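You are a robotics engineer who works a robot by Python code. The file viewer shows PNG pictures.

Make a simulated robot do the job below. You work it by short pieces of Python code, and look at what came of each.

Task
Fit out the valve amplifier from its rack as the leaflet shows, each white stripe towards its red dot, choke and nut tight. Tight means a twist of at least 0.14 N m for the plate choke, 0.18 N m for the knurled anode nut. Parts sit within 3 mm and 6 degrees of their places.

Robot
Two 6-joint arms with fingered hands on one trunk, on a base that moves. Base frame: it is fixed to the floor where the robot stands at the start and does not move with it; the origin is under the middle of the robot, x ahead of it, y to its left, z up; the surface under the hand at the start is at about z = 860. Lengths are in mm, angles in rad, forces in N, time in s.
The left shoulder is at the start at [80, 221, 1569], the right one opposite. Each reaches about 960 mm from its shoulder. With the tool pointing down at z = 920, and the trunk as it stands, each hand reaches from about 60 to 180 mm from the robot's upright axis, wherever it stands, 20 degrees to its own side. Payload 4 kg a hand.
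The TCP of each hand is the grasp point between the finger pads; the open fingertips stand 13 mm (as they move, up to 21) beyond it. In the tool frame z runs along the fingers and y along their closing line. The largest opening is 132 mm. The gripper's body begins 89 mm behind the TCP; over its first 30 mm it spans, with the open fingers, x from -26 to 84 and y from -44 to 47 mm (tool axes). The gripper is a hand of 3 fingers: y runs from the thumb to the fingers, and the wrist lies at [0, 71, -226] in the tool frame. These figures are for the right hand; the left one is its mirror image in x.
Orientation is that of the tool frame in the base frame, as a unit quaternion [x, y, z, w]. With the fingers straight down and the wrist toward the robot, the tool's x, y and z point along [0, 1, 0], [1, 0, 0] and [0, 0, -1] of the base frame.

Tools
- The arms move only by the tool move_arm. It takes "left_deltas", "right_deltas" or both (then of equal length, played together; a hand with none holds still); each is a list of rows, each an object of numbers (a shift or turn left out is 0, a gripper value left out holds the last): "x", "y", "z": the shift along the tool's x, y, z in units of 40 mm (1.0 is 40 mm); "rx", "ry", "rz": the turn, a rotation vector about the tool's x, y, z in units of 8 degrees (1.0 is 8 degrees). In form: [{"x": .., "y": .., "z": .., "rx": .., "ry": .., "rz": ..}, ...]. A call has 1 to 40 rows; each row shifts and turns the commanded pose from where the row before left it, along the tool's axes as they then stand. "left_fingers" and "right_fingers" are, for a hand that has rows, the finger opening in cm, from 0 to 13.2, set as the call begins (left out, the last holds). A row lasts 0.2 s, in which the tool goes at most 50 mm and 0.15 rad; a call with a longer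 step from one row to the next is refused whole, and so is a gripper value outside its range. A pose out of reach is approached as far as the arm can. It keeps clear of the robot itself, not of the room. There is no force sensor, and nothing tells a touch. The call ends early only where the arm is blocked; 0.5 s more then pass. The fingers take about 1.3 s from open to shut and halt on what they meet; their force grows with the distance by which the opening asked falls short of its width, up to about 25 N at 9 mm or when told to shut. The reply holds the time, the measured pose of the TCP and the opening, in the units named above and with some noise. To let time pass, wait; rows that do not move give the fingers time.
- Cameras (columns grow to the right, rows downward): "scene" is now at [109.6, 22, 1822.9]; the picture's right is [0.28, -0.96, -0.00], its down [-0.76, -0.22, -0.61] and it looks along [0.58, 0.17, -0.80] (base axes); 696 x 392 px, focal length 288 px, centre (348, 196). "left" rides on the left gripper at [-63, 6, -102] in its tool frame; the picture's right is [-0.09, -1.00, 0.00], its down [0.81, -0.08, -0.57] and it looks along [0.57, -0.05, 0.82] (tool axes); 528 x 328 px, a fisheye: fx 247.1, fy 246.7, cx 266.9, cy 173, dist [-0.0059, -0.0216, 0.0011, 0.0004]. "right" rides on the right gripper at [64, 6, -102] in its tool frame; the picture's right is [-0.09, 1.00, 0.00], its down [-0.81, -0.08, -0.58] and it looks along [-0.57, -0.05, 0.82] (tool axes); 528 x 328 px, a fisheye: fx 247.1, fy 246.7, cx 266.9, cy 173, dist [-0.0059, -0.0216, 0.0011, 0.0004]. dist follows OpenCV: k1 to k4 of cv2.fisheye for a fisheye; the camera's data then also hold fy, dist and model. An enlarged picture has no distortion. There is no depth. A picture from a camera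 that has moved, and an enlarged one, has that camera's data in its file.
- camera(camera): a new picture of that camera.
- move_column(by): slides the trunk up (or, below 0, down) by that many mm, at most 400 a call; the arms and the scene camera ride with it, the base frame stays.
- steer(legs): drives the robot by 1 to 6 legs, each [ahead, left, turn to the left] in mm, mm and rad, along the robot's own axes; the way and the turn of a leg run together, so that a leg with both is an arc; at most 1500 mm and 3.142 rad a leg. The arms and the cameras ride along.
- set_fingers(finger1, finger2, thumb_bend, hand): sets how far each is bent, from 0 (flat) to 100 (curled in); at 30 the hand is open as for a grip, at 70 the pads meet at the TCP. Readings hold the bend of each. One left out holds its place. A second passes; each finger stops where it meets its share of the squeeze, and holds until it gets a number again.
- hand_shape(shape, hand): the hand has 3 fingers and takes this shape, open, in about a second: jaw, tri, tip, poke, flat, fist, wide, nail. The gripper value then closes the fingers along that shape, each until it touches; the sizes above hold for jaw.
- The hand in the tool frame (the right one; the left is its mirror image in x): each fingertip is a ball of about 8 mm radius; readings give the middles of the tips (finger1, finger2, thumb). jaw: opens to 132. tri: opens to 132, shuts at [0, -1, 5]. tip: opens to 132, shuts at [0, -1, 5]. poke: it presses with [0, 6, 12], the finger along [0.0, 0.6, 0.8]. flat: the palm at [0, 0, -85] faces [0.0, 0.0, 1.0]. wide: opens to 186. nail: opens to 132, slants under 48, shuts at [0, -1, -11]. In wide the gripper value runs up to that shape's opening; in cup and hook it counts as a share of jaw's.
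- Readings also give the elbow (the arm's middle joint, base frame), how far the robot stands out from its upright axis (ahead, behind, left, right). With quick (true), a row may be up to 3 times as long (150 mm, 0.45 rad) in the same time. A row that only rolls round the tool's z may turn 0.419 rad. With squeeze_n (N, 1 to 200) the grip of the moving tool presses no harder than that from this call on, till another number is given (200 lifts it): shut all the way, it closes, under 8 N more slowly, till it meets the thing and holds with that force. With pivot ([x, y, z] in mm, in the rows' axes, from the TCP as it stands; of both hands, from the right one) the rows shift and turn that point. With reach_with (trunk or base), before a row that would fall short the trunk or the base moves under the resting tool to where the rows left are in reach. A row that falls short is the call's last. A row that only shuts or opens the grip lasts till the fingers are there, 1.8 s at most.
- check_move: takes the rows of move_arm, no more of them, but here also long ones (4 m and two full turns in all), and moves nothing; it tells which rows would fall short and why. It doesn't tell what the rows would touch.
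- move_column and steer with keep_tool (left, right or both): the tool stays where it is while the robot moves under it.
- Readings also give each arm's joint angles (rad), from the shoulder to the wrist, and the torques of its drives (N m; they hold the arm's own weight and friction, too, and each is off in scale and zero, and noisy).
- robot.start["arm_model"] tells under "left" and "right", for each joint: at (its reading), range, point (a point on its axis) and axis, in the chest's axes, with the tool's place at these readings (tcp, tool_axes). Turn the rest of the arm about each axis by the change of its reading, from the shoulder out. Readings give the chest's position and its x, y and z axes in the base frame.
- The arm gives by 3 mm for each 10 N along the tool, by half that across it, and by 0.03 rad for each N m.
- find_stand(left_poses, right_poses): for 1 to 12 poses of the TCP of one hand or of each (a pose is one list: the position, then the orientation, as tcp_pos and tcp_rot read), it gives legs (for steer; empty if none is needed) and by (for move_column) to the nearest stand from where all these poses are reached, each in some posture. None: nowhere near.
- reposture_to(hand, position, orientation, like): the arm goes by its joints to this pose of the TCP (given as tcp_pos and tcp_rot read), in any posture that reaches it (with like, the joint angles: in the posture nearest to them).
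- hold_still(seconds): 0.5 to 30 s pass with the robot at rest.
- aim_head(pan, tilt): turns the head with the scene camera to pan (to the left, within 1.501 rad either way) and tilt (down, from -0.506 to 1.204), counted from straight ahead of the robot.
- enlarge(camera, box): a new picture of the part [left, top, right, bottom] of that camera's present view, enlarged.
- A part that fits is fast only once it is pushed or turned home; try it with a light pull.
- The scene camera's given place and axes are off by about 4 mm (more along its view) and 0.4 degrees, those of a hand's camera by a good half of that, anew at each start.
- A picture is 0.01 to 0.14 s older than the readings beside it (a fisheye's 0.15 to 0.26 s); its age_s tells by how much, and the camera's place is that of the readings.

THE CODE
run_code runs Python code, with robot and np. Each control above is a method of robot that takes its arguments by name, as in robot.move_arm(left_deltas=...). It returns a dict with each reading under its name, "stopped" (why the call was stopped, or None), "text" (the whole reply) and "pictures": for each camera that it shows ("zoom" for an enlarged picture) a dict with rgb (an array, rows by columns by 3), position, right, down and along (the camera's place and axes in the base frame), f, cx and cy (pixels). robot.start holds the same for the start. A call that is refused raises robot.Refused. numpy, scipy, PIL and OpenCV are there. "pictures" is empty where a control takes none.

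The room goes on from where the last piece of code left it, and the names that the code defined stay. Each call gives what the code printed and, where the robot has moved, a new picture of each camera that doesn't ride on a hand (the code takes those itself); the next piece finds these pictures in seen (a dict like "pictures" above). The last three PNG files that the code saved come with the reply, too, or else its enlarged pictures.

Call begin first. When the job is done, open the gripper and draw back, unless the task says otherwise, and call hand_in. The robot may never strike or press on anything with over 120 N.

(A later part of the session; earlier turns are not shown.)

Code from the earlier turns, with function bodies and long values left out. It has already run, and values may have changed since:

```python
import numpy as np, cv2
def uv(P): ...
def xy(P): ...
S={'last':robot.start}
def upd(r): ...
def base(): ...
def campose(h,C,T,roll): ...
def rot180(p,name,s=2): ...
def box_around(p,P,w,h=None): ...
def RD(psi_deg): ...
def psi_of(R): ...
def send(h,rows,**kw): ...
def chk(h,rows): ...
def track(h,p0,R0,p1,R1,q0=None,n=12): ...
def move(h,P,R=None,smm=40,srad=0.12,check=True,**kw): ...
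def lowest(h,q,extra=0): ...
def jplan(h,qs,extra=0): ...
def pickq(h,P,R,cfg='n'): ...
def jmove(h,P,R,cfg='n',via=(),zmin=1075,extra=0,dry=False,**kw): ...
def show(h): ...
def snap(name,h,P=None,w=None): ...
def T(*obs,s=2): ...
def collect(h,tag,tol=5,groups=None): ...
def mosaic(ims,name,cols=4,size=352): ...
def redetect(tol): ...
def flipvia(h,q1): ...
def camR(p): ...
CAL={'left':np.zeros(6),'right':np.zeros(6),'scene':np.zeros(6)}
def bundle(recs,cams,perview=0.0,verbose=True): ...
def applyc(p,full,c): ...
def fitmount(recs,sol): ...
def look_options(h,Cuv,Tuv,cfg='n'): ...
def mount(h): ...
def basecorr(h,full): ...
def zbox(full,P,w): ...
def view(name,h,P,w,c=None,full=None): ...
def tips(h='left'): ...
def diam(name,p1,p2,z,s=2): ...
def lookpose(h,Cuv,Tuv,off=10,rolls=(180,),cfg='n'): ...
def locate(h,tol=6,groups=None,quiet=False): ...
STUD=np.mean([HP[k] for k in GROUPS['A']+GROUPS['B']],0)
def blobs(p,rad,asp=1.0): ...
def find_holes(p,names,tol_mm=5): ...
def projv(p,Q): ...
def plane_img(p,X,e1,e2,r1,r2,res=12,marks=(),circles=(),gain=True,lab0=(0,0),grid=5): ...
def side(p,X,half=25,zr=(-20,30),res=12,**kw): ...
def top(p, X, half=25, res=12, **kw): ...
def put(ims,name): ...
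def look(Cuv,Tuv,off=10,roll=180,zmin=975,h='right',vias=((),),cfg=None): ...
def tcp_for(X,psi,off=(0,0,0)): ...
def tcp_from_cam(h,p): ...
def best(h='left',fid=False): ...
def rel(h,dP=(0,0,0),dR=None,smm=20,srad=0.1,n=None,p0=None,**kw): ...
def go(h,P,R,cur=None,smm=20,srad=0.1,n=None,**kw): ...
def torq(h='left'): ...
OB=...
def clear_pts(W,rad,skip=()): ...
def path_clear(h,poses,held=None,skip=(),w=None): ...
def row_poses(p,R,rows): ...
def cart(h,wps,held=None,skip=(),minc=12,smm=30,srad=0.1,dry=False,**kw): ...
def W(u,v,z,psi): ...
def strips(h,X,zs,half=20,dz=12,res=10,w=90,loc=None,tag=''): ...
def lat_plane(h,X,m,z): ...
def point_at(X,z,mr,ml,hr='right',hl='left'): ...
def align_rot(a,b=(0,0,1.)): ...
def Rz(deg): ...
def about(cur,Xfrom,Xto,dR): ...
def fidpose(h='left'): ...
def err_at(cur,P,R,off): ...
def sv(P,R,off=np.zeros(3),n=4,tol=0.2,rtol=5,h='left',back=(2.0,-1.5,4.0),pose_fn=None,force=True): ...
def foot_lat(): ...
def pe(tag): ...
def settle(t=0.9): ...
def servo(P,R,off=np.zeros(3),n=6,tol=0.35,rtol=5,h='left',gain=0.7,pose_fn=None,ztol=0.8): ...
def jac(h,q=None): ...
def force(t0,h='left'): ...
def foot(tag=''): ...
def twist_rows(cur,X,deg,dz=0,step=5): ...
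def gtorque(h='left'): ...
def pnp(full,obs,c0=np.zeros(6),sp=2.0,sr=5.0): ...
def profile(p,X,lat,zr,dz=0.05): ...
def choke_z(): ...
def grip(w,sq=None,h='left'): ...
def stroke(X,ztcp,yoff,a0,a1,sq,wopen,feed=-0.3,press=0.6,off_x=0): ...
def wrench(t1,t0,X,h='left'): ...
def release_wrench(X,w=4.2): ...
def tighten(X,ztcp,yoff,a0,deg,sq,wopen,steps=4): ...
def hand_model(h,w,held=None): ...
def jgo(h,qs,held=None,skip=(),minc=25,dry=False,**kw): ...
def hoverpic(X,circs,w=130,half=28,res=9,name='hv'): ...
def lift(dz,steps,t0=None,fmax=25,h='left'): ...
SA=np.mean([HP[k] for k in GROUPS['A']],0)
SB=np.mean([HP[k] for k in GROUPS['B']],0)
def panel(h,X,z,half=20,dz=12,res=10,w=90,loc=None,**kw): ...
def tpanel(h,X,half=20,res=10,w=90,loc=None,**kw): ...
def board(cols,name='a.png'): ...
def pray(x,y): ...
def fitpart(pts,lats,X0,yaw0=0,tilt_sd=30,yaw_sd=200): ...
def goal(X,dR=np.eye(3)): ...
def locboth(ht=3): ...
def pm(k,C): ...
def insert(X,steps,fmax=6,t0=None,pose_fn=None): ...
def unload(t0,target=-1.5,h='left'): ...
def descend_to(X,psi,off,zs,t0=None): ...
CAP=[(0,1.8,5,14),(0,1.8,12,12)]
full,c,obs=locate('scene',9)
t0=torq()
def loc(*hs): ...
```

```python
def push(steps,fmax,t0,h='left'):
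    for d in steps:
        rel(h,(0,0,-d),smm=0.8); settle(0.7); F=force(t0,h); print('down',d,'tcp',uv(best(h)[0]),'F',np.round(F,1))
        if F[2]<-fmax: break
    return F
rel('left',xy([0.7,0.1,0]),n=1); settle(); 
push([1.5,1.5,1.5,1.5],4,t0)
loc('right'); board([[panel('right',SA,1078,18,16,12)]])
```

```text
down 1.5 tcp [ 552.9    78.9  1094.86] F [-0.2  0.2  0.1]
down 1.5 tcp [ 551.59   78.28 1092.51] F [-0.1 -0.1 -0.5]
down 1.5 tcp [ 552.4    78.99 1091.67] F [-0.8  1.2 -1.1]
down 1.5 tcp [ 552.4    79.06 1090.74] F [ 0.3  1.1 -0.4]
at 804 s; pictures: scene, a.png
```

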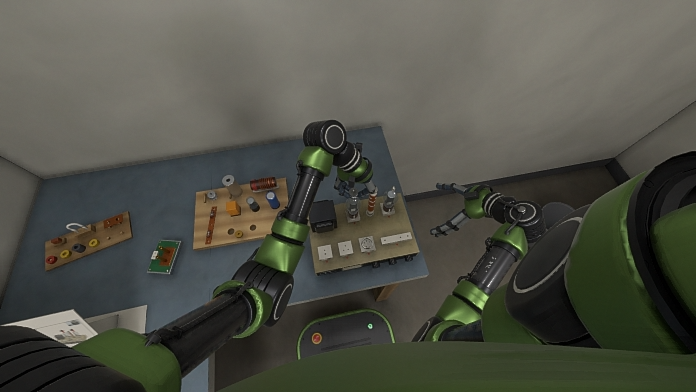

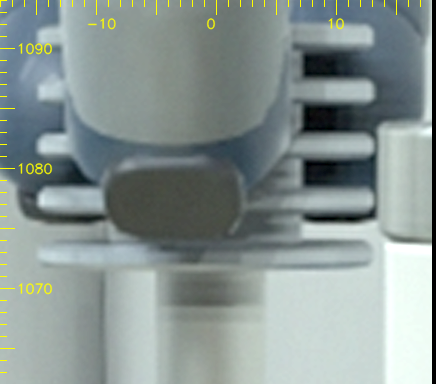

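```python
push([2]*3+[1.5]*10,16,t0)
loc('right'); board([[panel('right',SA,1075,24,20,12)]]); print(tips())
```

```text
down 2 tcp [ 552.32   77.91 1087.26] F [ 0.   0.2 -0.4]
down 2 tcp [ 552.26   78.3  1085.71] F [0.8 1.1 0.5]
down 2 tcp [ 552.56   77.77 1083.54] F [-0.2  0.4  0. ]
down 1.5 tcp [ 552.86   78.01 1082.69] F [ 0.5 -0.4 -1.9]
down 1.5 tcp [ 553.09   78.2  1082.5 ] F [ 0.1  1.2 -3.4]
down 1.5 tcp [ 552.56   78.64 1082.41] F [ 1.1  1.  -5.3]
down 1.5 tcp [ 552.42   78.19 1082.14] F [ 0.7 -0.4 -7.9]
down 1.5 tcp [ 552.38   78.29 1081.9 ] F [ 0.1  0.5 -9.3]
down 1.5 tcp [ 552.62   78.19 1081.07] F [ -0.6   0.9 -11.7]
down 1.5 tcp [ 551.86   77.46 1081.26] F [  0.   -0.2 -13.2]
down 1.5 tcp [ 552.37   77.39 1074.65] F [ 0.  -0.5 -4.4]
down 1.5 tcp [ 552.19   77.   1074.74] F [-0.6 -1.3 -8.4]
down 1.5 tcp [ 552.24   77.17 1074.44] F [-0.5  0.2 -9.8]
[[-12.1  18.1   4.4]
 [ 11.5  13.9   3.5]
 [ -0.1 -16.9   3.1]]
at 821 s; pictures: scene, a.png
```

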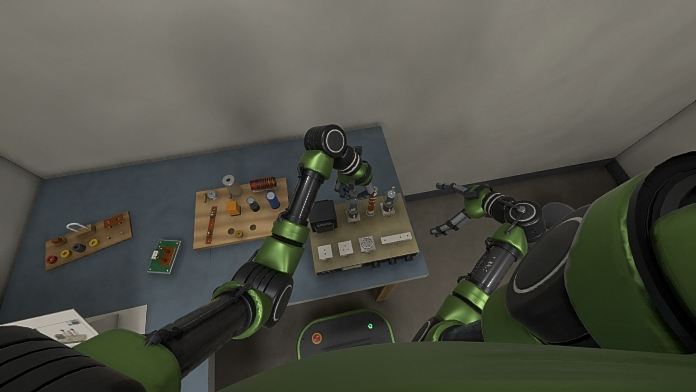

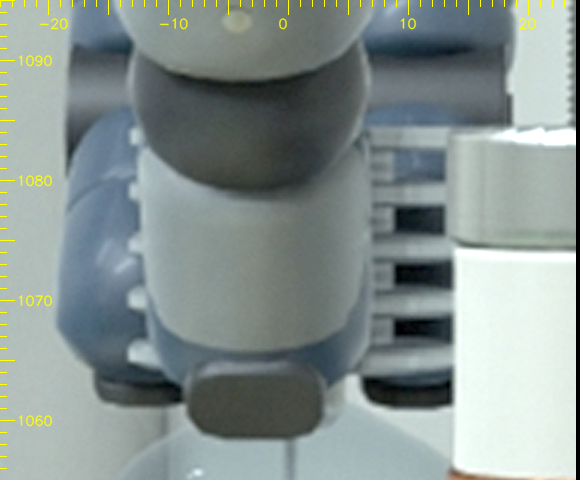

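```python
unload(t0,0)
for i in range(3):
    rel('left',(0,0,1.0),n=1); settle(0.7); print(np.round(force(t0),1),uv(best()[0]))
loc('right'); board([[panel('right',SA,1075,24,20,12)]])
```

```text
unloaded [-0.7 -0.3 -0.1]
[-0.2  1.   0. ] [ 552.55   78.8  1078.02]
[0.3 0.  0.4] [ 552.78   78.41 1078.22]
[-0.3  0.3 -0.2] [ 552.08   79.24 1079.4 ]
at 828 s; pictures: scene, a.png
```

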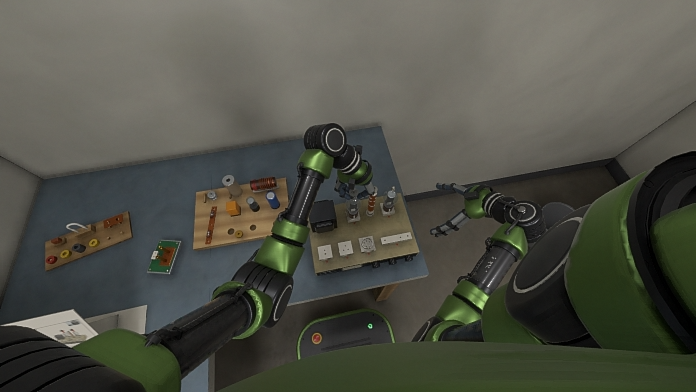

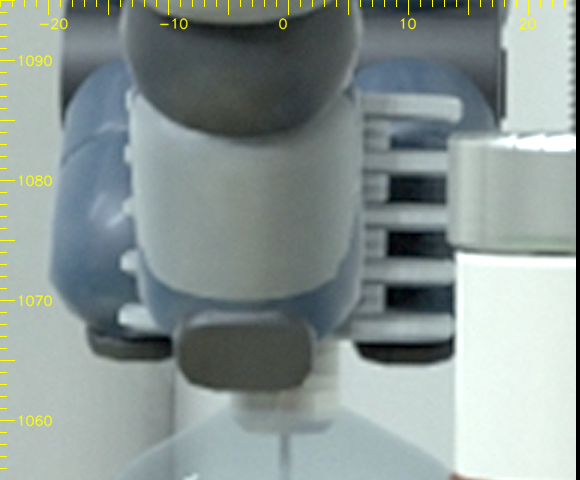

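```python
push([1.5,1.5,1.2,1.2,1.2],4,t0); unload(t0,-0.5)
grip(4.4); settle(0.6); rel('left',(0,0,50),smm=8); settle()
loc('right'); board([[panel('right',SA,1080,20,22,12)],[panel('right',STUD,1080,20,22,12)],[panel('right',SB,1080,20,22,12)]])
```

```text
down 1.5 tcp [ 552.66   78.65 1078.25] F [ 0.1 -0.7 -0.9]
down 1.5 tcp [ 552.48   78.03 1076.73] F [0.3 0.4 0.3]
down 1.2 tcp [ 552.64   77.79 1076.23] F [ 0.7 -0.2 -1.2]
down 1.2 tcp [ 551.82   79.18 1076.01] F [ 0.   0.6 -2.9]
down 1.2 tcp [ 551.6    78.61 1075.82] F [ 0.1 -0.  -5.3]
unloaded [ 0.9  0.6 -0. ]
at 843 s; pictures: scene, a.png
```

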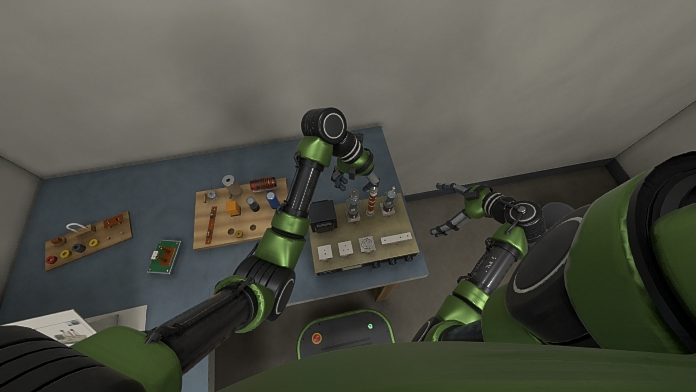

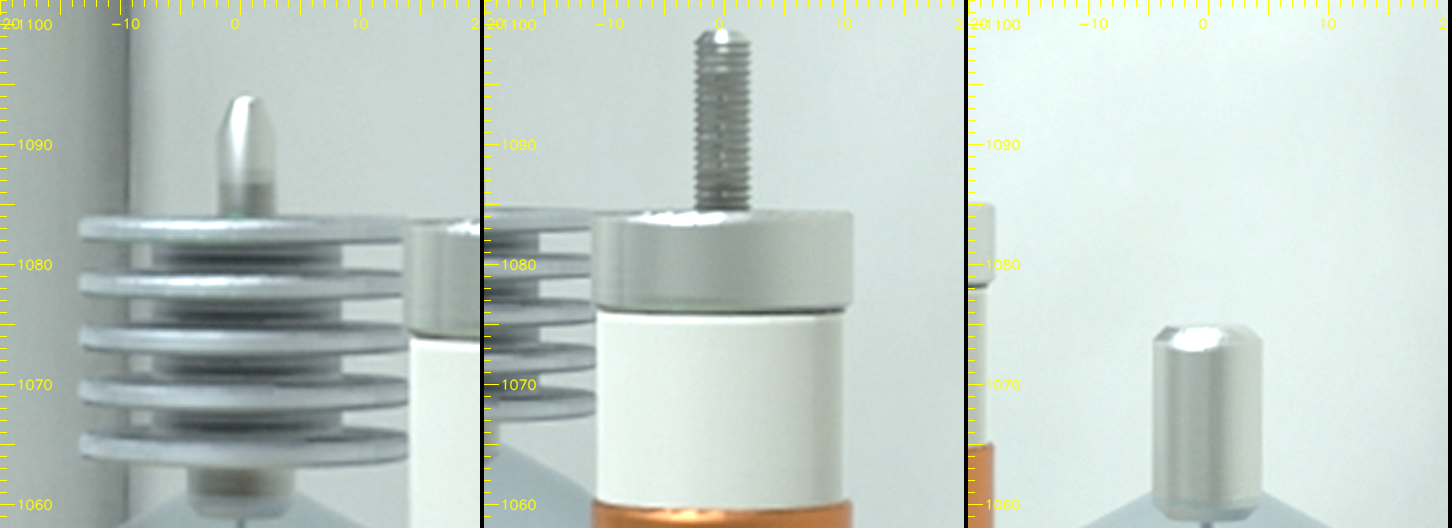

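```python
OB['CA']=('c',553.4,76.4,14,1086); OB['CAp']=('c',553.4,76.4,3,1096); OB['rail']=('b',1053,1064,-135,-95,892)
C1=xy([1034.4,-112.4,903])
cart('left',[W(560,76,1140,-15),W(760,20,1140,25),W(1000,-60,1100,70),tcp_for([C1[0],C1[1],950],85,(0,1.8,0))],minc=12); settle(); show('left')
i1=hoverpic(C1,[(903,14)],150,40,7); put([i1],'a.png')
```

```text
rows 24 clear (23.408219254942583, 'cap1', 23) margin 0.19 q [ 0.3   0.5   0.    0.89  0.37 -0.76  2.56]
left uv [1036.86 -112.53  947.9 ] psi 85.19 z [-0.21  0.14] w 44.6 q [ 0.31  0.48  0.    0.93  0.36 -0.78  2.57]
at 849 s; pictures: scene, a.png
```

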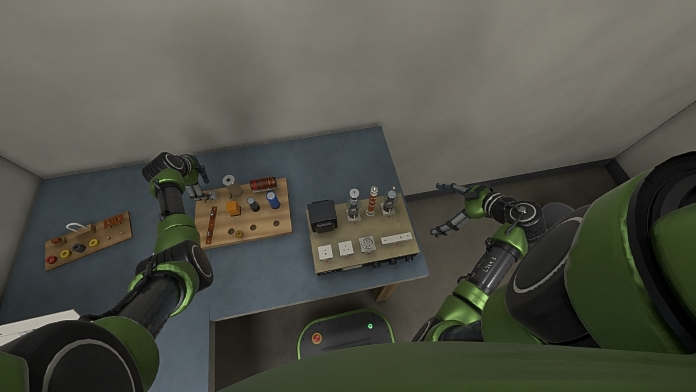

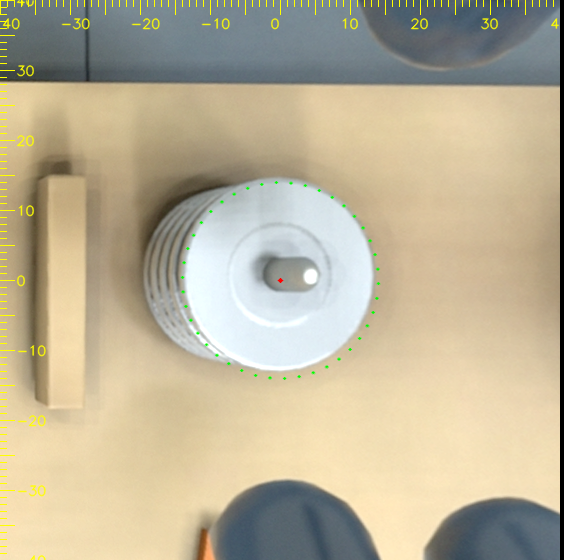

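```python
C1=xy([1034.6,-113.3,903]); grip(3.7); settle(0.5)
cur=descend_to(C1,85,(0,1.8,0),[925,908]); t0=torq()
i1=hoverpic(C1,[(903,14)],200,45,6); put([i1],'a.png')
```

```text
at [1031.58 -114.59  924.88] part in tool [-2.9   1.54 -0.  ] [ 0.12 19.28  0.54  5.95  0.23  0.35 -0.04]
at [1034.65 -116.02  908.3 ] part in tool [ 0.31  2.71 -0.01] [-0.15 19.3   0.48  6.    0.19  0.38  0.02]
at 855 s; pictures: scene, a.png
```

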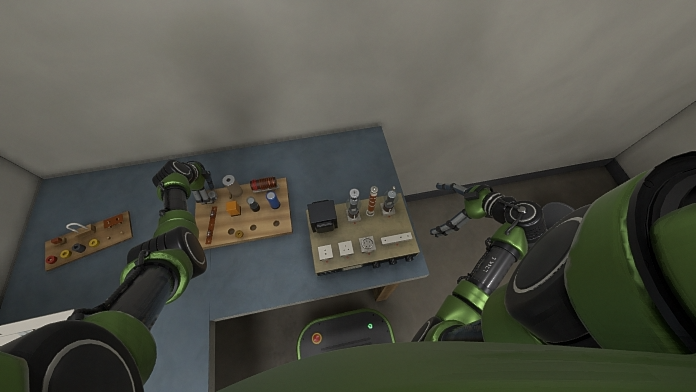

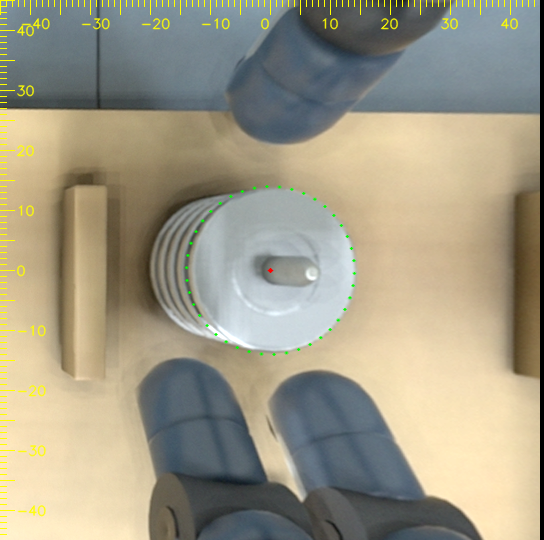

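```python
P,R=tcp_for([C1[0],C1[1],901.5],85,(0,1.8,0)); go('left',P,R,S['cur'],smm=2); settle(); print(force(t0),uv(best()[0]))
grip(0,14); settle(); print(tips(),force(t0))
lift(0,[4,20],t0); del OB['cap1']
cart('left',[W(1034,-113,1000,85),W(960,0,1130,65),W(760,20,1145,25),W(560,30,1150,-20),tcp_for([SB[0],SB[1],1135],-52,(0,1.8,0))],CAP,minc=15)
cart('left',[tcp_for([SB[0],SB[1],1103],-52,(0,1.8,0))],CAP,minc=0,smm=8); settle(); show('left')
loc('right','scene'); print(S['n_right'],S['n_scene'])
board([[panel('right',SB,1088,22,24,12)],[panel('scene',SB,1078,22,42,7,w=116)]])
```

```text
[ 0.14 -0.12  0.25] [1034.75 -116.07  900.97]
[[-11.3  15.1   4.9]
 [ 12.3  18.    5. ]
 [  0.  -17.8   4.2]] [-0.31 -0.85 -0.65]
lift 4 F [ 0.3 -0.3  0.9] z 905.2 [ 15.1  18.  -17.8]
lift 20 F [ 0.2 -0.1  0.2] z 923.9 [ 15.1  18.  -17.8]
rows 31 clear (21.76418912836676, 'chstud', 28) margin 0.14 q [-0.73  0.67  0.    1.14  0.73 -1.87  1.59]
rows 5 clear (3.0000000000004547, 'VBc', 4) margin 0.14 q [-0.73  0.65  0.    1.08  0.72 -1.81  1.54]
left uv [ 432.73   77.25 1104.7 ] psi -52.01 z [ 0.22 -0.42] w 19.9 q [-0.74  0.64  0.    1.11  0.7  -1.82  1.55]
10 9
at 873 s; pictures: scene, a.png
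```

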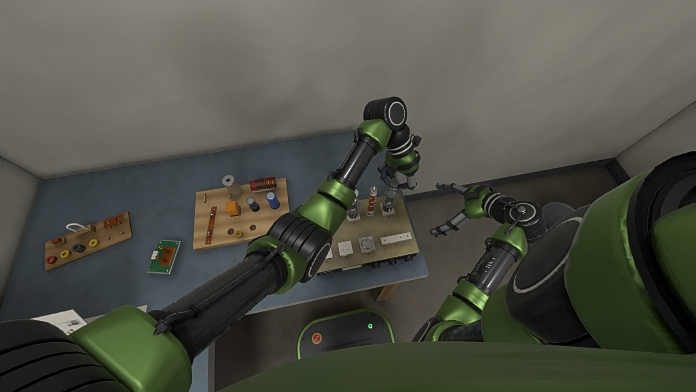

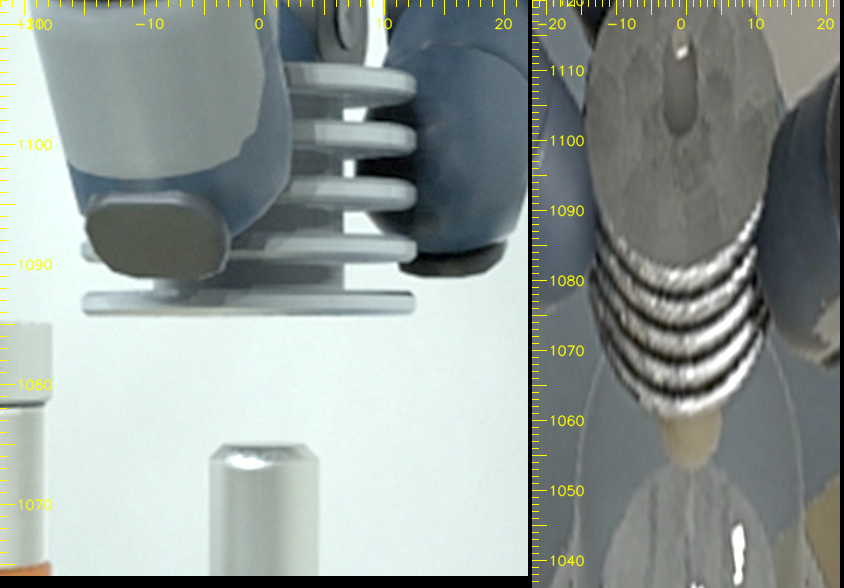

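```python
def offs(*m):
    """sideways offsets (px part, px goal, y) read in different panels -> xy offset"""
    A=[];b=[]
    for xp,xg,y in m:
        for x0,y0,p in S['reg']:
            if x0<=xp<x0+p['im'].shape[1] and y0<=y<y0+p['im'].shape[0]: A.append(p['e1'][:2]); b.append((xp-xg)/p['res'])
    d=np.linalg.lstsq(np.array(A),np.array(b),rcond=None)[0]; print('offset uv',uv(d)); return np.r_[d,0]
d=offs((249,264.5,300),(681,690,300)); t0=torq()
rel('left',-d+[0,0,-8.8],smm=2); settle()
loc('right','scene'); board([[panel('right',SB,1080,18,16,12)],[panel('scene',SB,1078,18,36,8,w=116)]])
```

```text
offset uv [1.73 0.44]
at 875 s; pictures: scene, a.png
```

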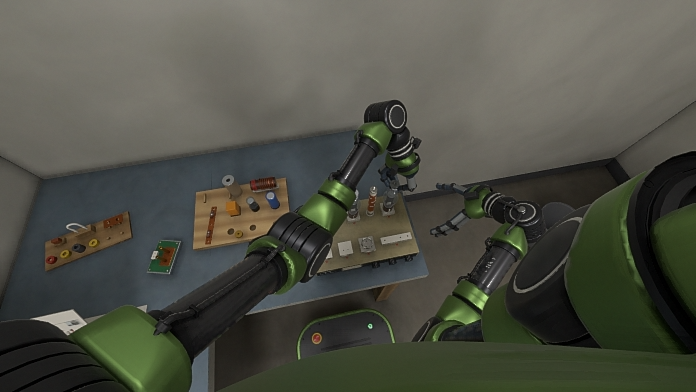

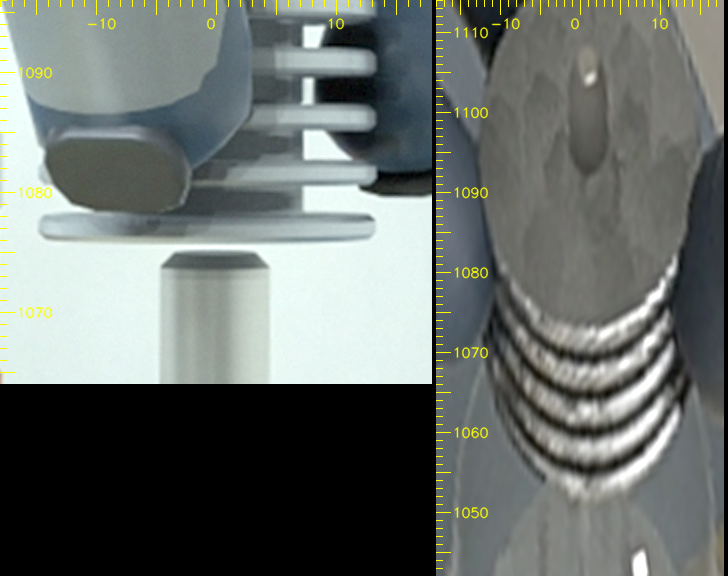

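```python
rel('left',xy([0.1,-0.6,0]),n=1); settle(0.6)
push([1.5,1.5,1.5,2,2,2,1.5,1.5,1.5,1.5,1.5],7,t0)
loc('right'); board([[panel('right',SB,1078,22,22,12)]])
```

```text
down 1.5 tcp [ 430.13   76.9  1094.65] F [ 0.4 -0.3  0.7]
down 1.5 tcp [ 430.57   76.98 1093.1 ] F [-0.4 -0.4  0.4]
down 1.5 tcp [ 430.93   77.72 1091.35] F [-0.2  0.  -0.3]
down 2 tcp [ 429.73   78.28 1089.13] F [-0.7  0.8  0.8]
down 2 tcp [ 430.13   77.01 1086.25] F [-0.1 -0.4  0.1]
down 2 tcp [ 430.7    76.89 1084.72] F [-0.  -0.2  0.5]
down 1.5 tcp [ 430.67   77.87 1084.14] F [-0.1  0.3 -0.1]
down 1.5 tcp [ 430.74   77.79 1083.83] F [ 0.4  1.2 -1.3]
down 1.5 tcp [ 430.45   78.01 1082.51] F [-0.   0.2 -6.2]
down 1.5 tcp [ 430.44   76.83 1082.26] F [-0.1 -0.3 -5.3]
down 1.5 tcp [ 430.68   76.75 1081.8 ] F [ -0.1   0.6 -10. ]
at 891 s; pictures: scene, a.png
```

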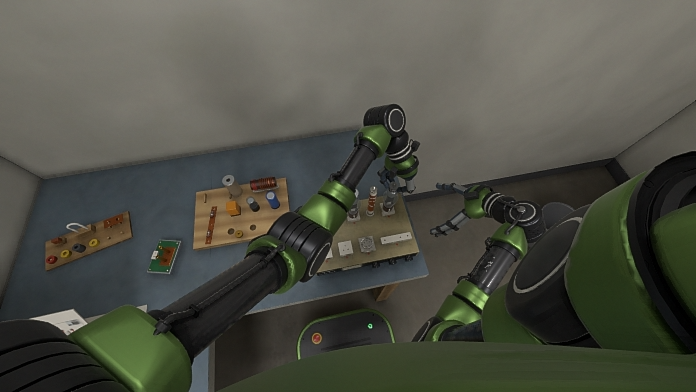

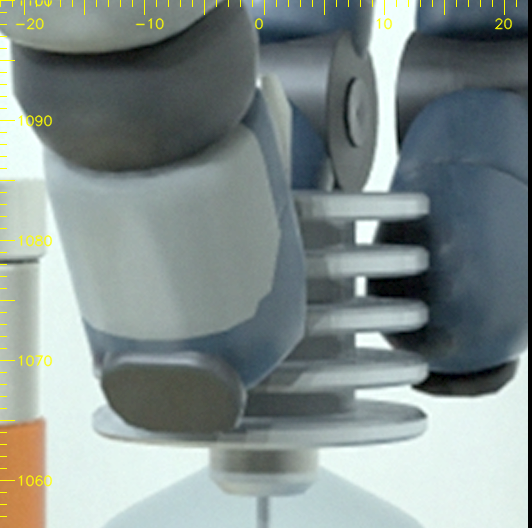

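```python
unload(t0,-0.5); grip(4.0); settle(0.6); rel('left',(0,0,45),smm=8); settle(0.5)
OB['CB']=('c',433.4,76.5,14,1086); OB['CBp']=('c',433.4,76.5,3,1096)
loc('right'); board([[panel('right',SA,1080,20,22,9)],[panel('right',STUD,1080,20,22,9)],[panel('right',SB,1080,20,22,9)]],'b.png')
ST=xy([1040.1,-1.2,886.5]); P,R=tcp_for([ST[0],ST[1],1060],171.8); q=pickq('left',P,R); print(q)
jgo('left',[[-0.68,0.75,0,1.3,0.65,-1.95,1.3],[-0.1,0.2,0,2.05,0,-1.8,0],q],minc=12)
upd(robot.hand_shape(shape='nail',hand='left')); grip(2.7,5)
cart('left',[tcp_for([ST[0],ST[1],950],171.8)],minc=10); settle(); show('left'); print(tips())
i1=hoverpic(ST,[(886.5,3)],230,75,7); put([i1],'a.png')
```

```text
unloaded [-0.5  1.1 -1. ]
[ 0.2   0.27  0.    1.57 -0.65 -1.56 -2.  ]
jgo rows 35 clear (40.30966712813434, 'CBp', 0)
rows 4 clear (32.1691587551425, 'relay', 3) margin 0.48 q [ 0.2   0.26  0.    1.25 -0.68 -1.31 -1.8 ]
left uv [1040.41    0.7   948.2 ] psi -188.48 z [0.25 0.04] w 27.3 q [ 0.2   0.25  0.    1.28 -0.68 -1.31 -1.8 ]
[[-11.7  21.9 -10.8]
 [ 11.7  21.3 -10.8]
 [ -0.9 -23.  -12. ]]
at 911 s; pictures: scene, b.png, a.png
```

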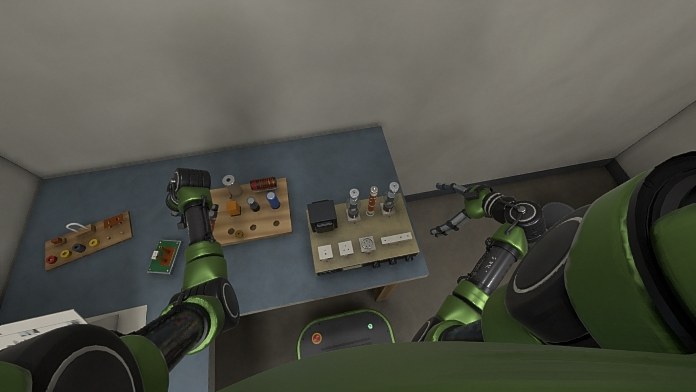

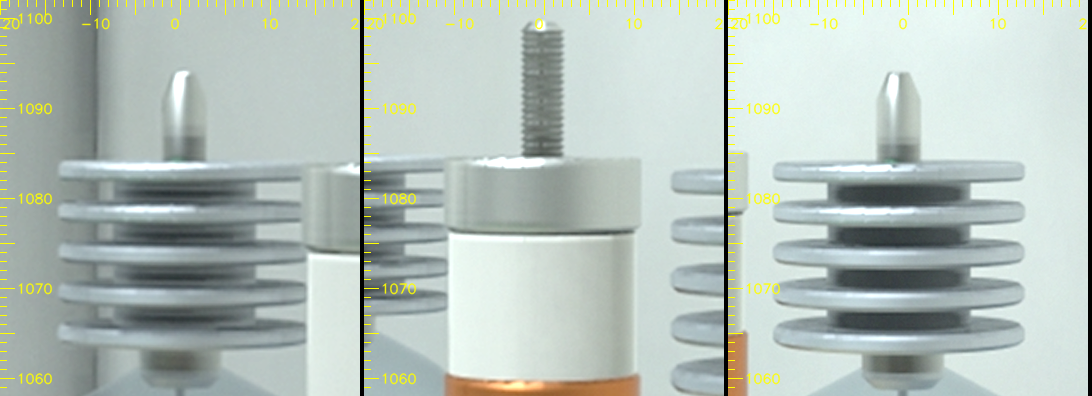

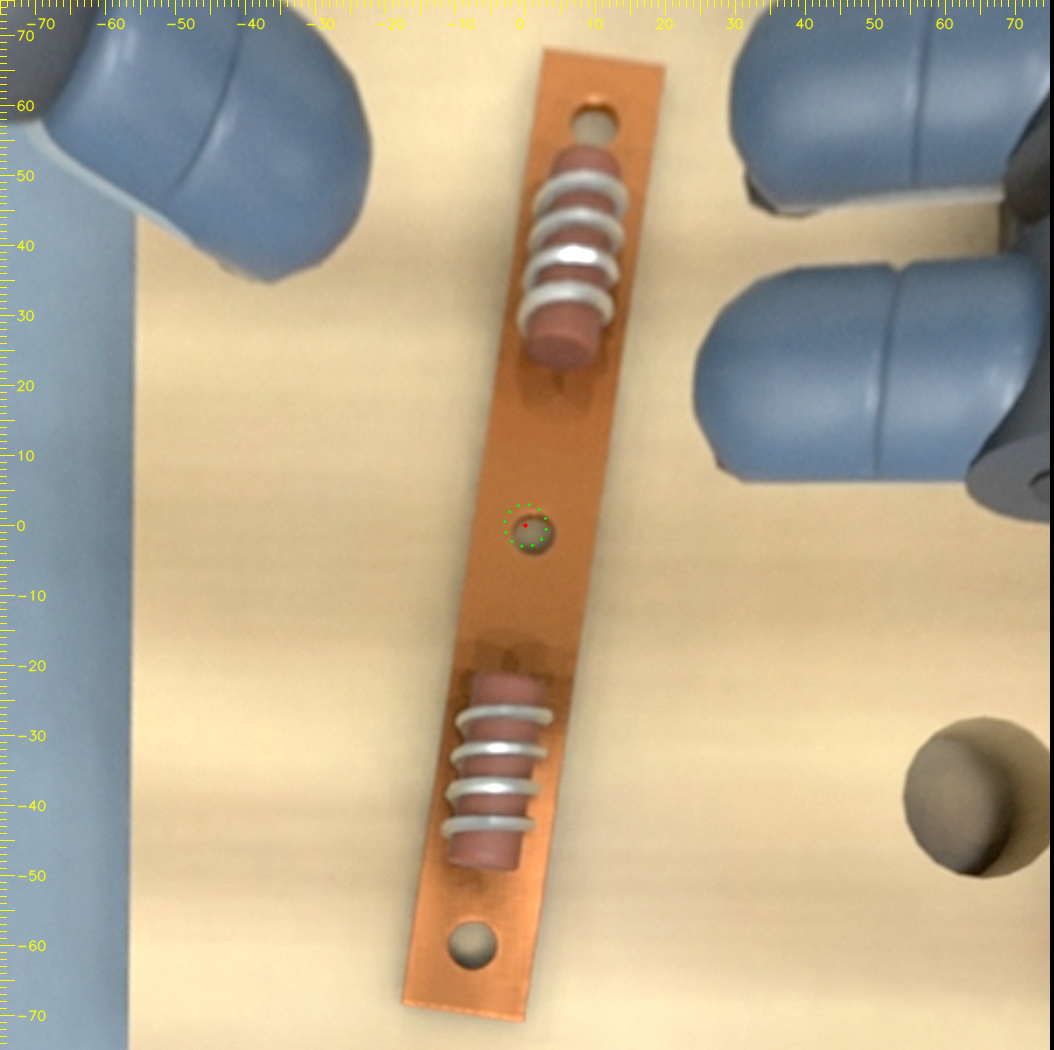

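```python
ST=xy([1038.9,0.0,884.6]); grip(2.9,5); settle(0.5)
cur=descend_to(ST,171.4,(0,0,0),[915,897]); t0=torq()
i1=hoverpic(ST,[(884.6,3)],260,45,8); put([i1],'a.png'); print(tips())
```

```text
at [1038.79   -1.87  915.09] part in tool [-1.87  0.16  0.  ] [ 0.39 14.81  0.8   6.24 -0.33  0.07 -0.12]
at [1038.86    1.48  897.38] part in tool [ 1.45 -0.26 -0.  ] [-0.03 14.24  0.47  6.18 -0.44  0.08 -0.11]
[[-11.7  21.9 -10.8]
 [ 12.4  22.3 -10.5]
 [ -0.1 -23.9 -11.8]]
at 916 s; pictures: scene, a.png
```

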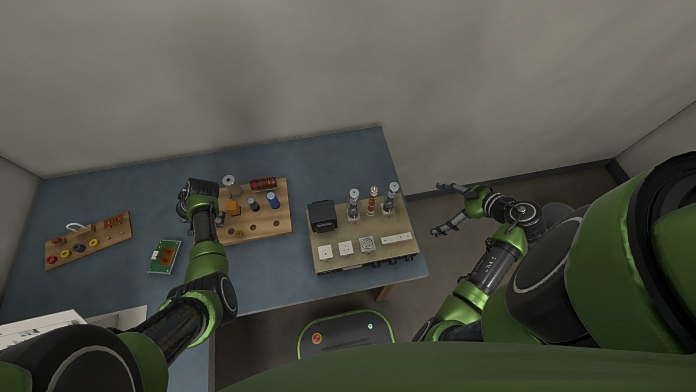

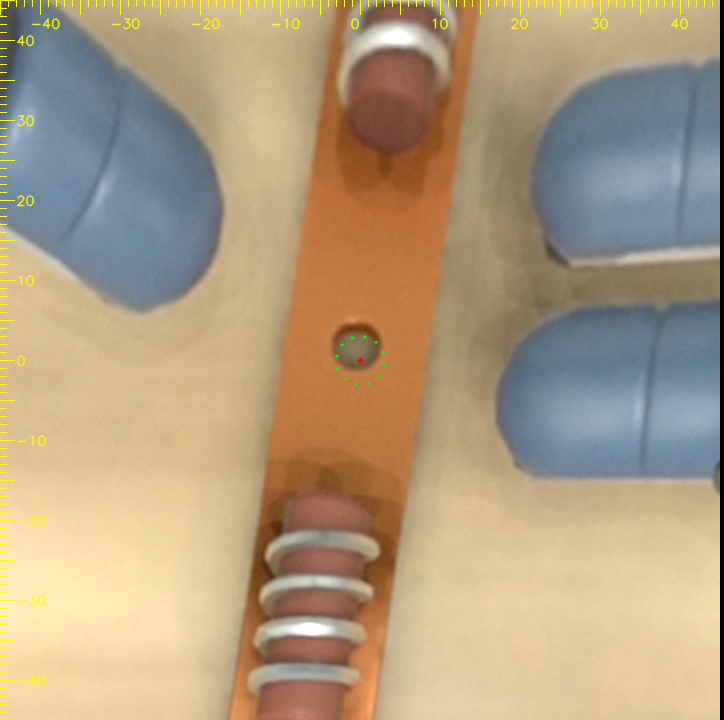

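```python
ST=xy([1039.3,-1.5,884.6]); P,R=tcp_for([ST[0],ST[1],888],171.4,(0,-0.7,0)); go('left',P,R,S['cur'],smm=2); settle(); print(force(t0),uv(best()[0]))
F=push([1.2]*10,2.5,t0); print(tips())
i1=hoverpic(ST,[(884.6,3)],260,35,8); put([i1],'a.png')
```

```text
[ 0.17 -0.09  0.18] [1037.55   -1.75  886.27]
down 1.2 tcp [1038.49   -2.18  885.52] F [ 0.1 -0.4  0.5]
down 1.2 tcp [1038.53   -1.78  885.62] F [ 0.5 -0.8 -1.1]
down 1.2 tcp [1038.94   -2.63  883.99] F [-0.1 -0.2 -0.2]
down 1.2 tcp [1037.17   -2.65  883.91] F [-0.1 -0.2  0. ]
down 1.2 tcp [1038.21   -2.68  881.21] F [ 1.  -1.  -1.8]
down 1.2 tcp [1038.55   -2.8   881.01] F [-0.9 -0.1 -0.4]
down 1.2 tcp [1038.66   -2.77  881.42] F [ 0.4 -0.6 -3.6]
[[-11.7  21.9 -10.8]
 [ 12.4  22.3 -10.5]
 [ -0.1 -23.9 -11.8]]
at 928 s; pictures: scene, a.png
```

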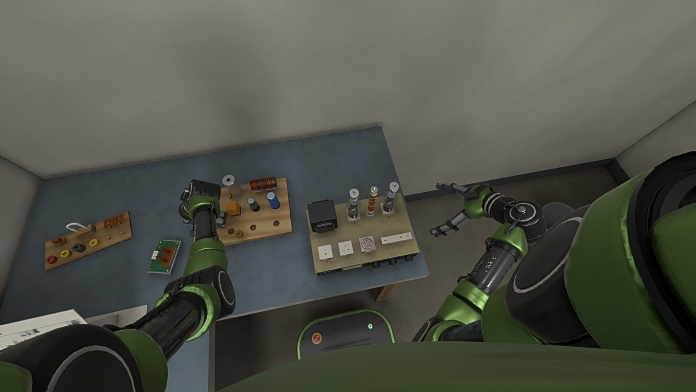

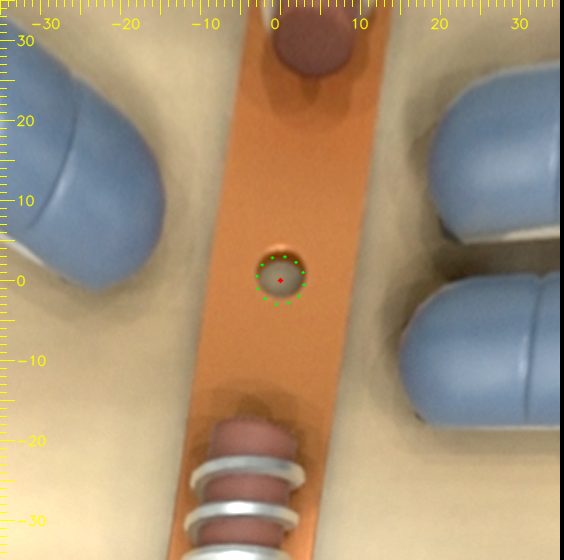

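```python
grip(0,5); settle(0.6); print(tips(),S['last']['left_grip_width'],force(t0))
i1=hoverpic(ST,[(884.6,3)],260,35,8)
rel('left',(0,0,24),smm=8); settle(); print(tips(),S['last']['left_grip_width'],force(t0))
X=ST+[0,0,22]; i2=hoverpic(X,[(X[2],3)],300,70,4); put([i1,i2],'a.png')
```

```text
[[-12.2  13.3 -10.7]
 [ 12.1  13.6  -9.9]
 [ -0.4 -12.8 -13. ]] 8.8 [ 0.41 -0.96 -4.1 ]
[[-11.8  12.4  -9.9]
 [ 11.8  11.5 -10.4]
 [  0.1 -12.4 -11.6]] 7.9 [-0.68 -0.31  1.06]
at 932 s; pictures: scene, a.png
```

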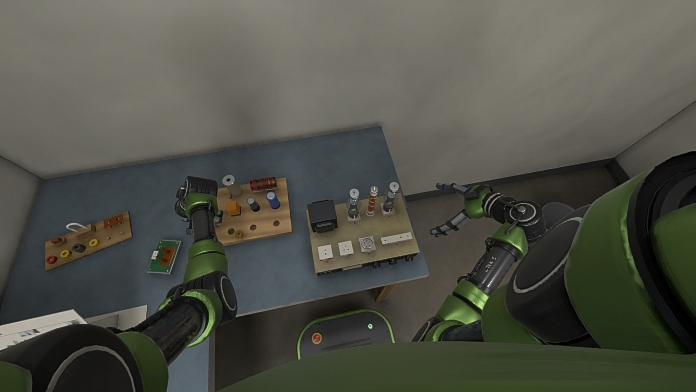

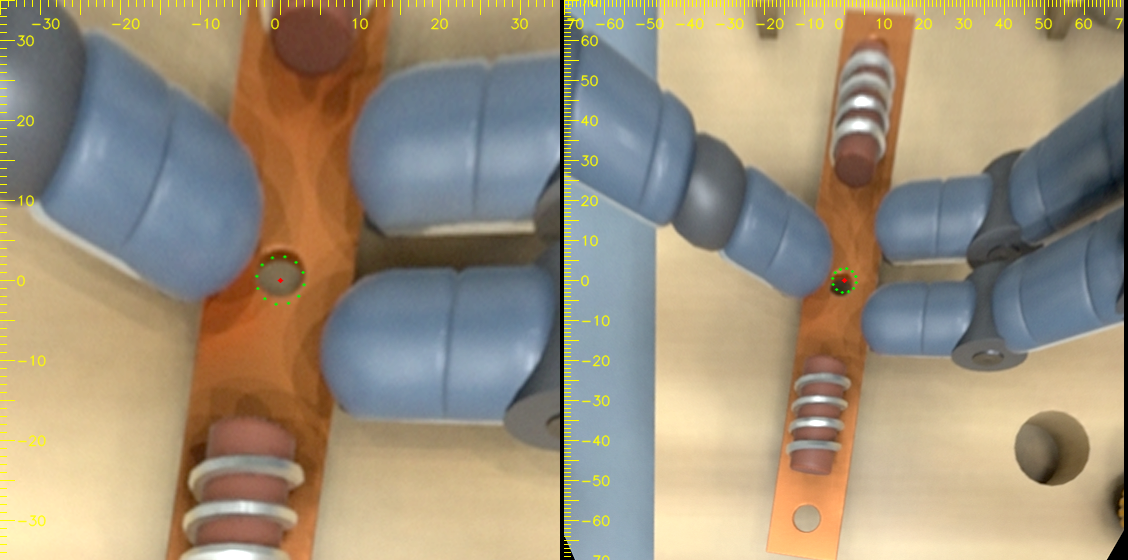

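```python
STRAP=[(x,0,-2,9) for x in range(-64,65,16)]
def hand_nail(h,w,held=None):
    s=-1 if h=='left' else 1; t=w/2+8; pts=[]
    for x,sg in ((12,1),(-12,1),(0,-1)):
        pts+=[(x,sg*t,-11,10),(x,sg*(t+20),-20,10),(x,sg*(t+35),-42,11),(x,sg*36,-75,12)]
    pts+=[(0,0,-125,46),(s*64,6,-108,22),(0,25,-165,48),(0,71,-226,60)]
    return np.array(pts+(held or []),float)
hand_jaw=hand_model; hand_model=hand_nail
cart('left',[W(1039,0,1020,171),W(1000,0,1135,165),W(760,20,1140,130),W(493.4,76.5,1130,90)],STRAP,minc=8,smm=20,srad=0.06); settle(); show('left'); print(tips())
loc('right','left','scene'); print(S['n_right'],S['n_left'],S['n_scene'])
TOPZ=1085.3; PA=np.r_[SA[:2],TOPZ]; PB=np.r_[SB[:2],TOPZ]; PC=np.r_[STUD[:2],TOPZ]
X=PC+[0,0,46]
board([[panel('right',STUD,1115,50,35,8,w=130),panel('scene',STUD,1115,75,50,5,w=130)],[tpanel('left',X,75,6,w=330)]])
```

```text
rows 40 clear (22.0, 'chstud', 39) margin 0.29 q [-0.86  0.38  0.    1.6  -0.51 -1.49 -2.37]
left uv [ 491.98   73.77 1130.5 ] psi 89.90 z [-0.22  0.14] w 7.8 q [-0.87  0.38  0.    1.62 -0.51 -1.51 -2.37]
[[-11.1  12.8 -10.1]
 [ 12.   13.2 -10.5]
 [  0.1 -12.4 -11.6]]
10 6 6
at 942 s; pictures: scene, a.png
```

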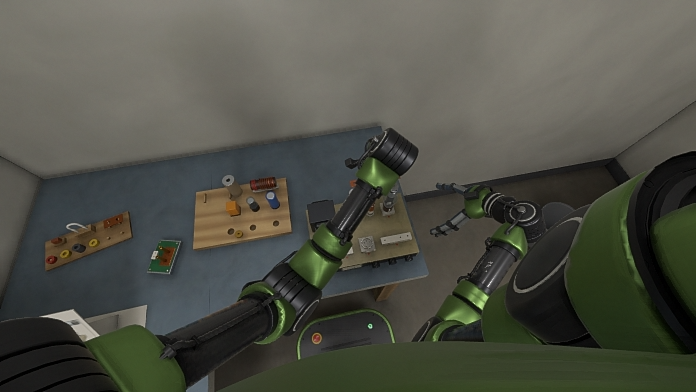

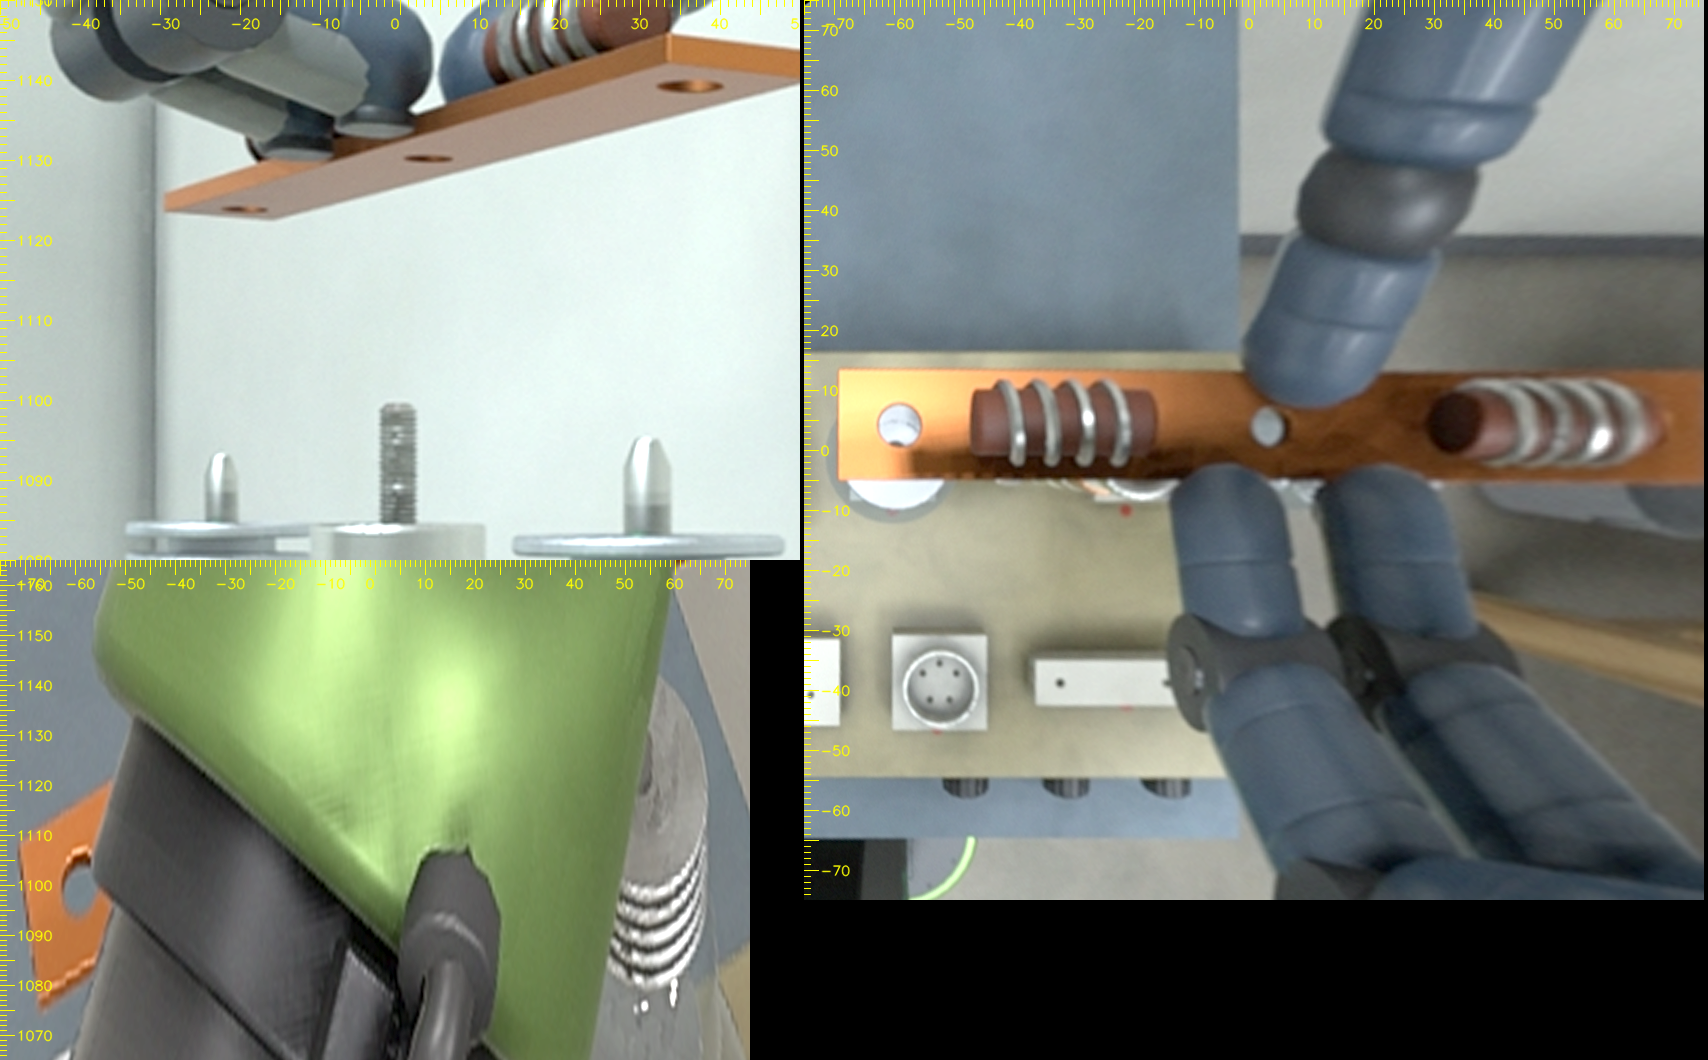

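```python
m=lambda a,b,c: xy([a,b,c])
t,Q=fitpart([(m(60,0,0),243,209),(m(0,0,0),428,158),(m(-60,0,0),690,86),(m(70,9,0),165,210),(m(70,-9,0),272,219),(m(-70,9,0),667,63),(m(60,0,2.5),900,425),(m(0,0,2.5),1269,426),(m(70,9,2.5),839,479),(m(70,-9,2.5),839,369)],[],PC+[0,0,45],tilt_sd=100)
P,R=goal(PC+[0,0,18]); OFF=S['inhand'][0]; print(uv(P),uv(R[:,2])*57.3,psi_of(R))
cur=servo(P,R,OFF,tol=0.5,gain=0.6,n=4)
loc('right','left'); print(S['n_right'],S['n_left'])
board([[panel('right',STUD,1100,50,18,10,w=130)],[tpanel('left',PA+[0,0,20],14,12,w=88)],[tpanel('left',PC+[0,0,20],14,12,w=88)]])
```

```text
part at [ 492.54   72.97 1130.33] rot mrad [66.43 -2.84 -3.71] sd [ 0.05  0.04  0.09 12.29  2.26  0.56] res [ 3.8  1.1  0.4 -0.1 -0.4 -0.9 -2.2  2.   4.7 -1.7  1.1  1.5 -0.7 -0.9
  2.1 -3.  -2.4  1.3 -2.6 -1.7]
in hand [-0.3  -0.77  1.42]
[ 493.12   77.35 1104.67] [ -0.51  -3.62 -57.18] 90.039674990504
  servo 4 n 5 err [ 0.82 -0.18  0.43] rot [ 6.51 -2.02  3.97]
10 5
at 950 s; pictures: scene, a.png
```

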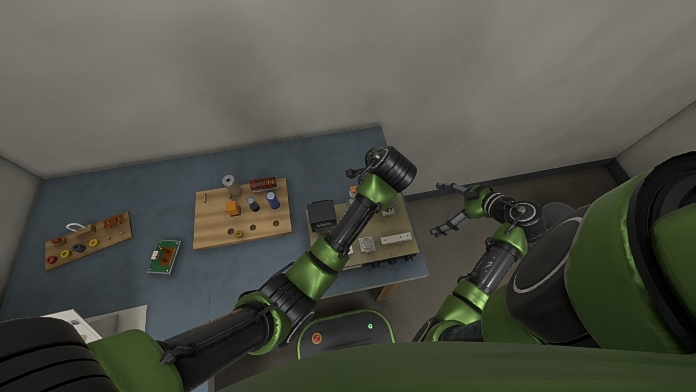

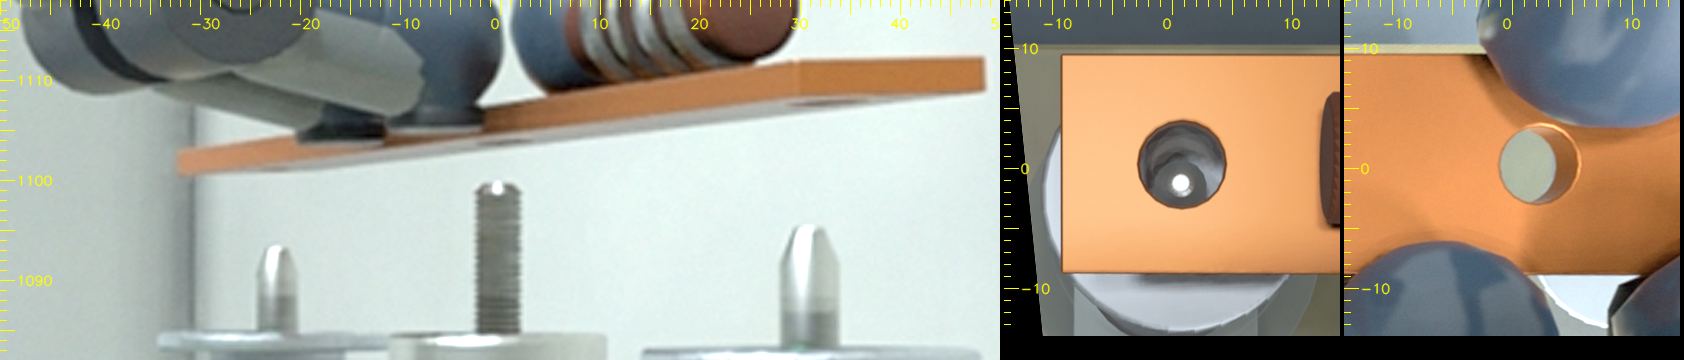

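```python
t0=torq(); rel('left',xy([0.7,0.3,-3.0]),n=3); settle()
def strap_look(z,zt):
    loc('right','left'); cur=tcp_from_cam('left',S['pos_left']); print('centre',uv(cur[0]+cur[1]@OFF-PC),S['n_left'],np.round(force(t0),1))
    board([[panel('right',STUD,z,50,16,10,w=130)],[tpanel('left',np.r_[PA[:2],zt],13,12,w=88)],[tpanel('left',np.r_[PC[:2],zt],13,12,w=88)]])
strap_look(1097,1104.5)
```

```text
centre [-0.23  1.17 14.73] 5 [-0.2 -0.4 -0.2]
at 951 s; pictures: scene, a.png
```

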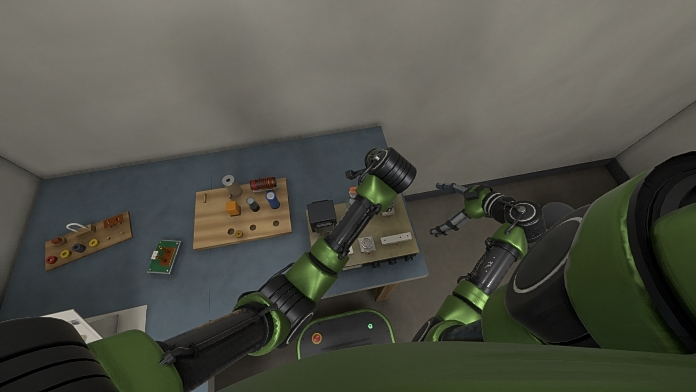

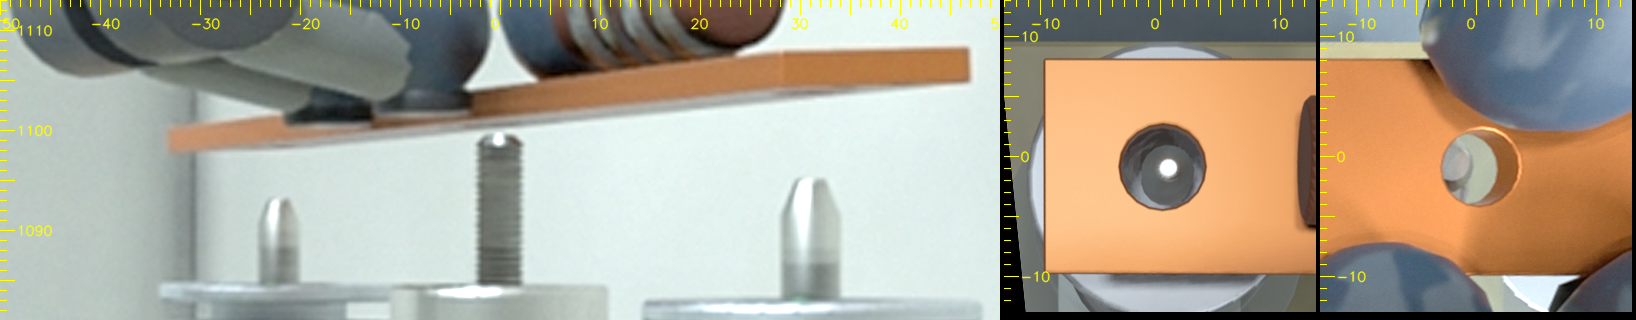

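```python
rel('left',xy([0.0,-0.8,0]),n=1); settle(); strap_look(1097,1104.5)
```

```text
centre [ 0.9   0.71 14.55] 5 [-0.3 -1.  -1. ]
at 953 s; pictures: scene, a.png
```

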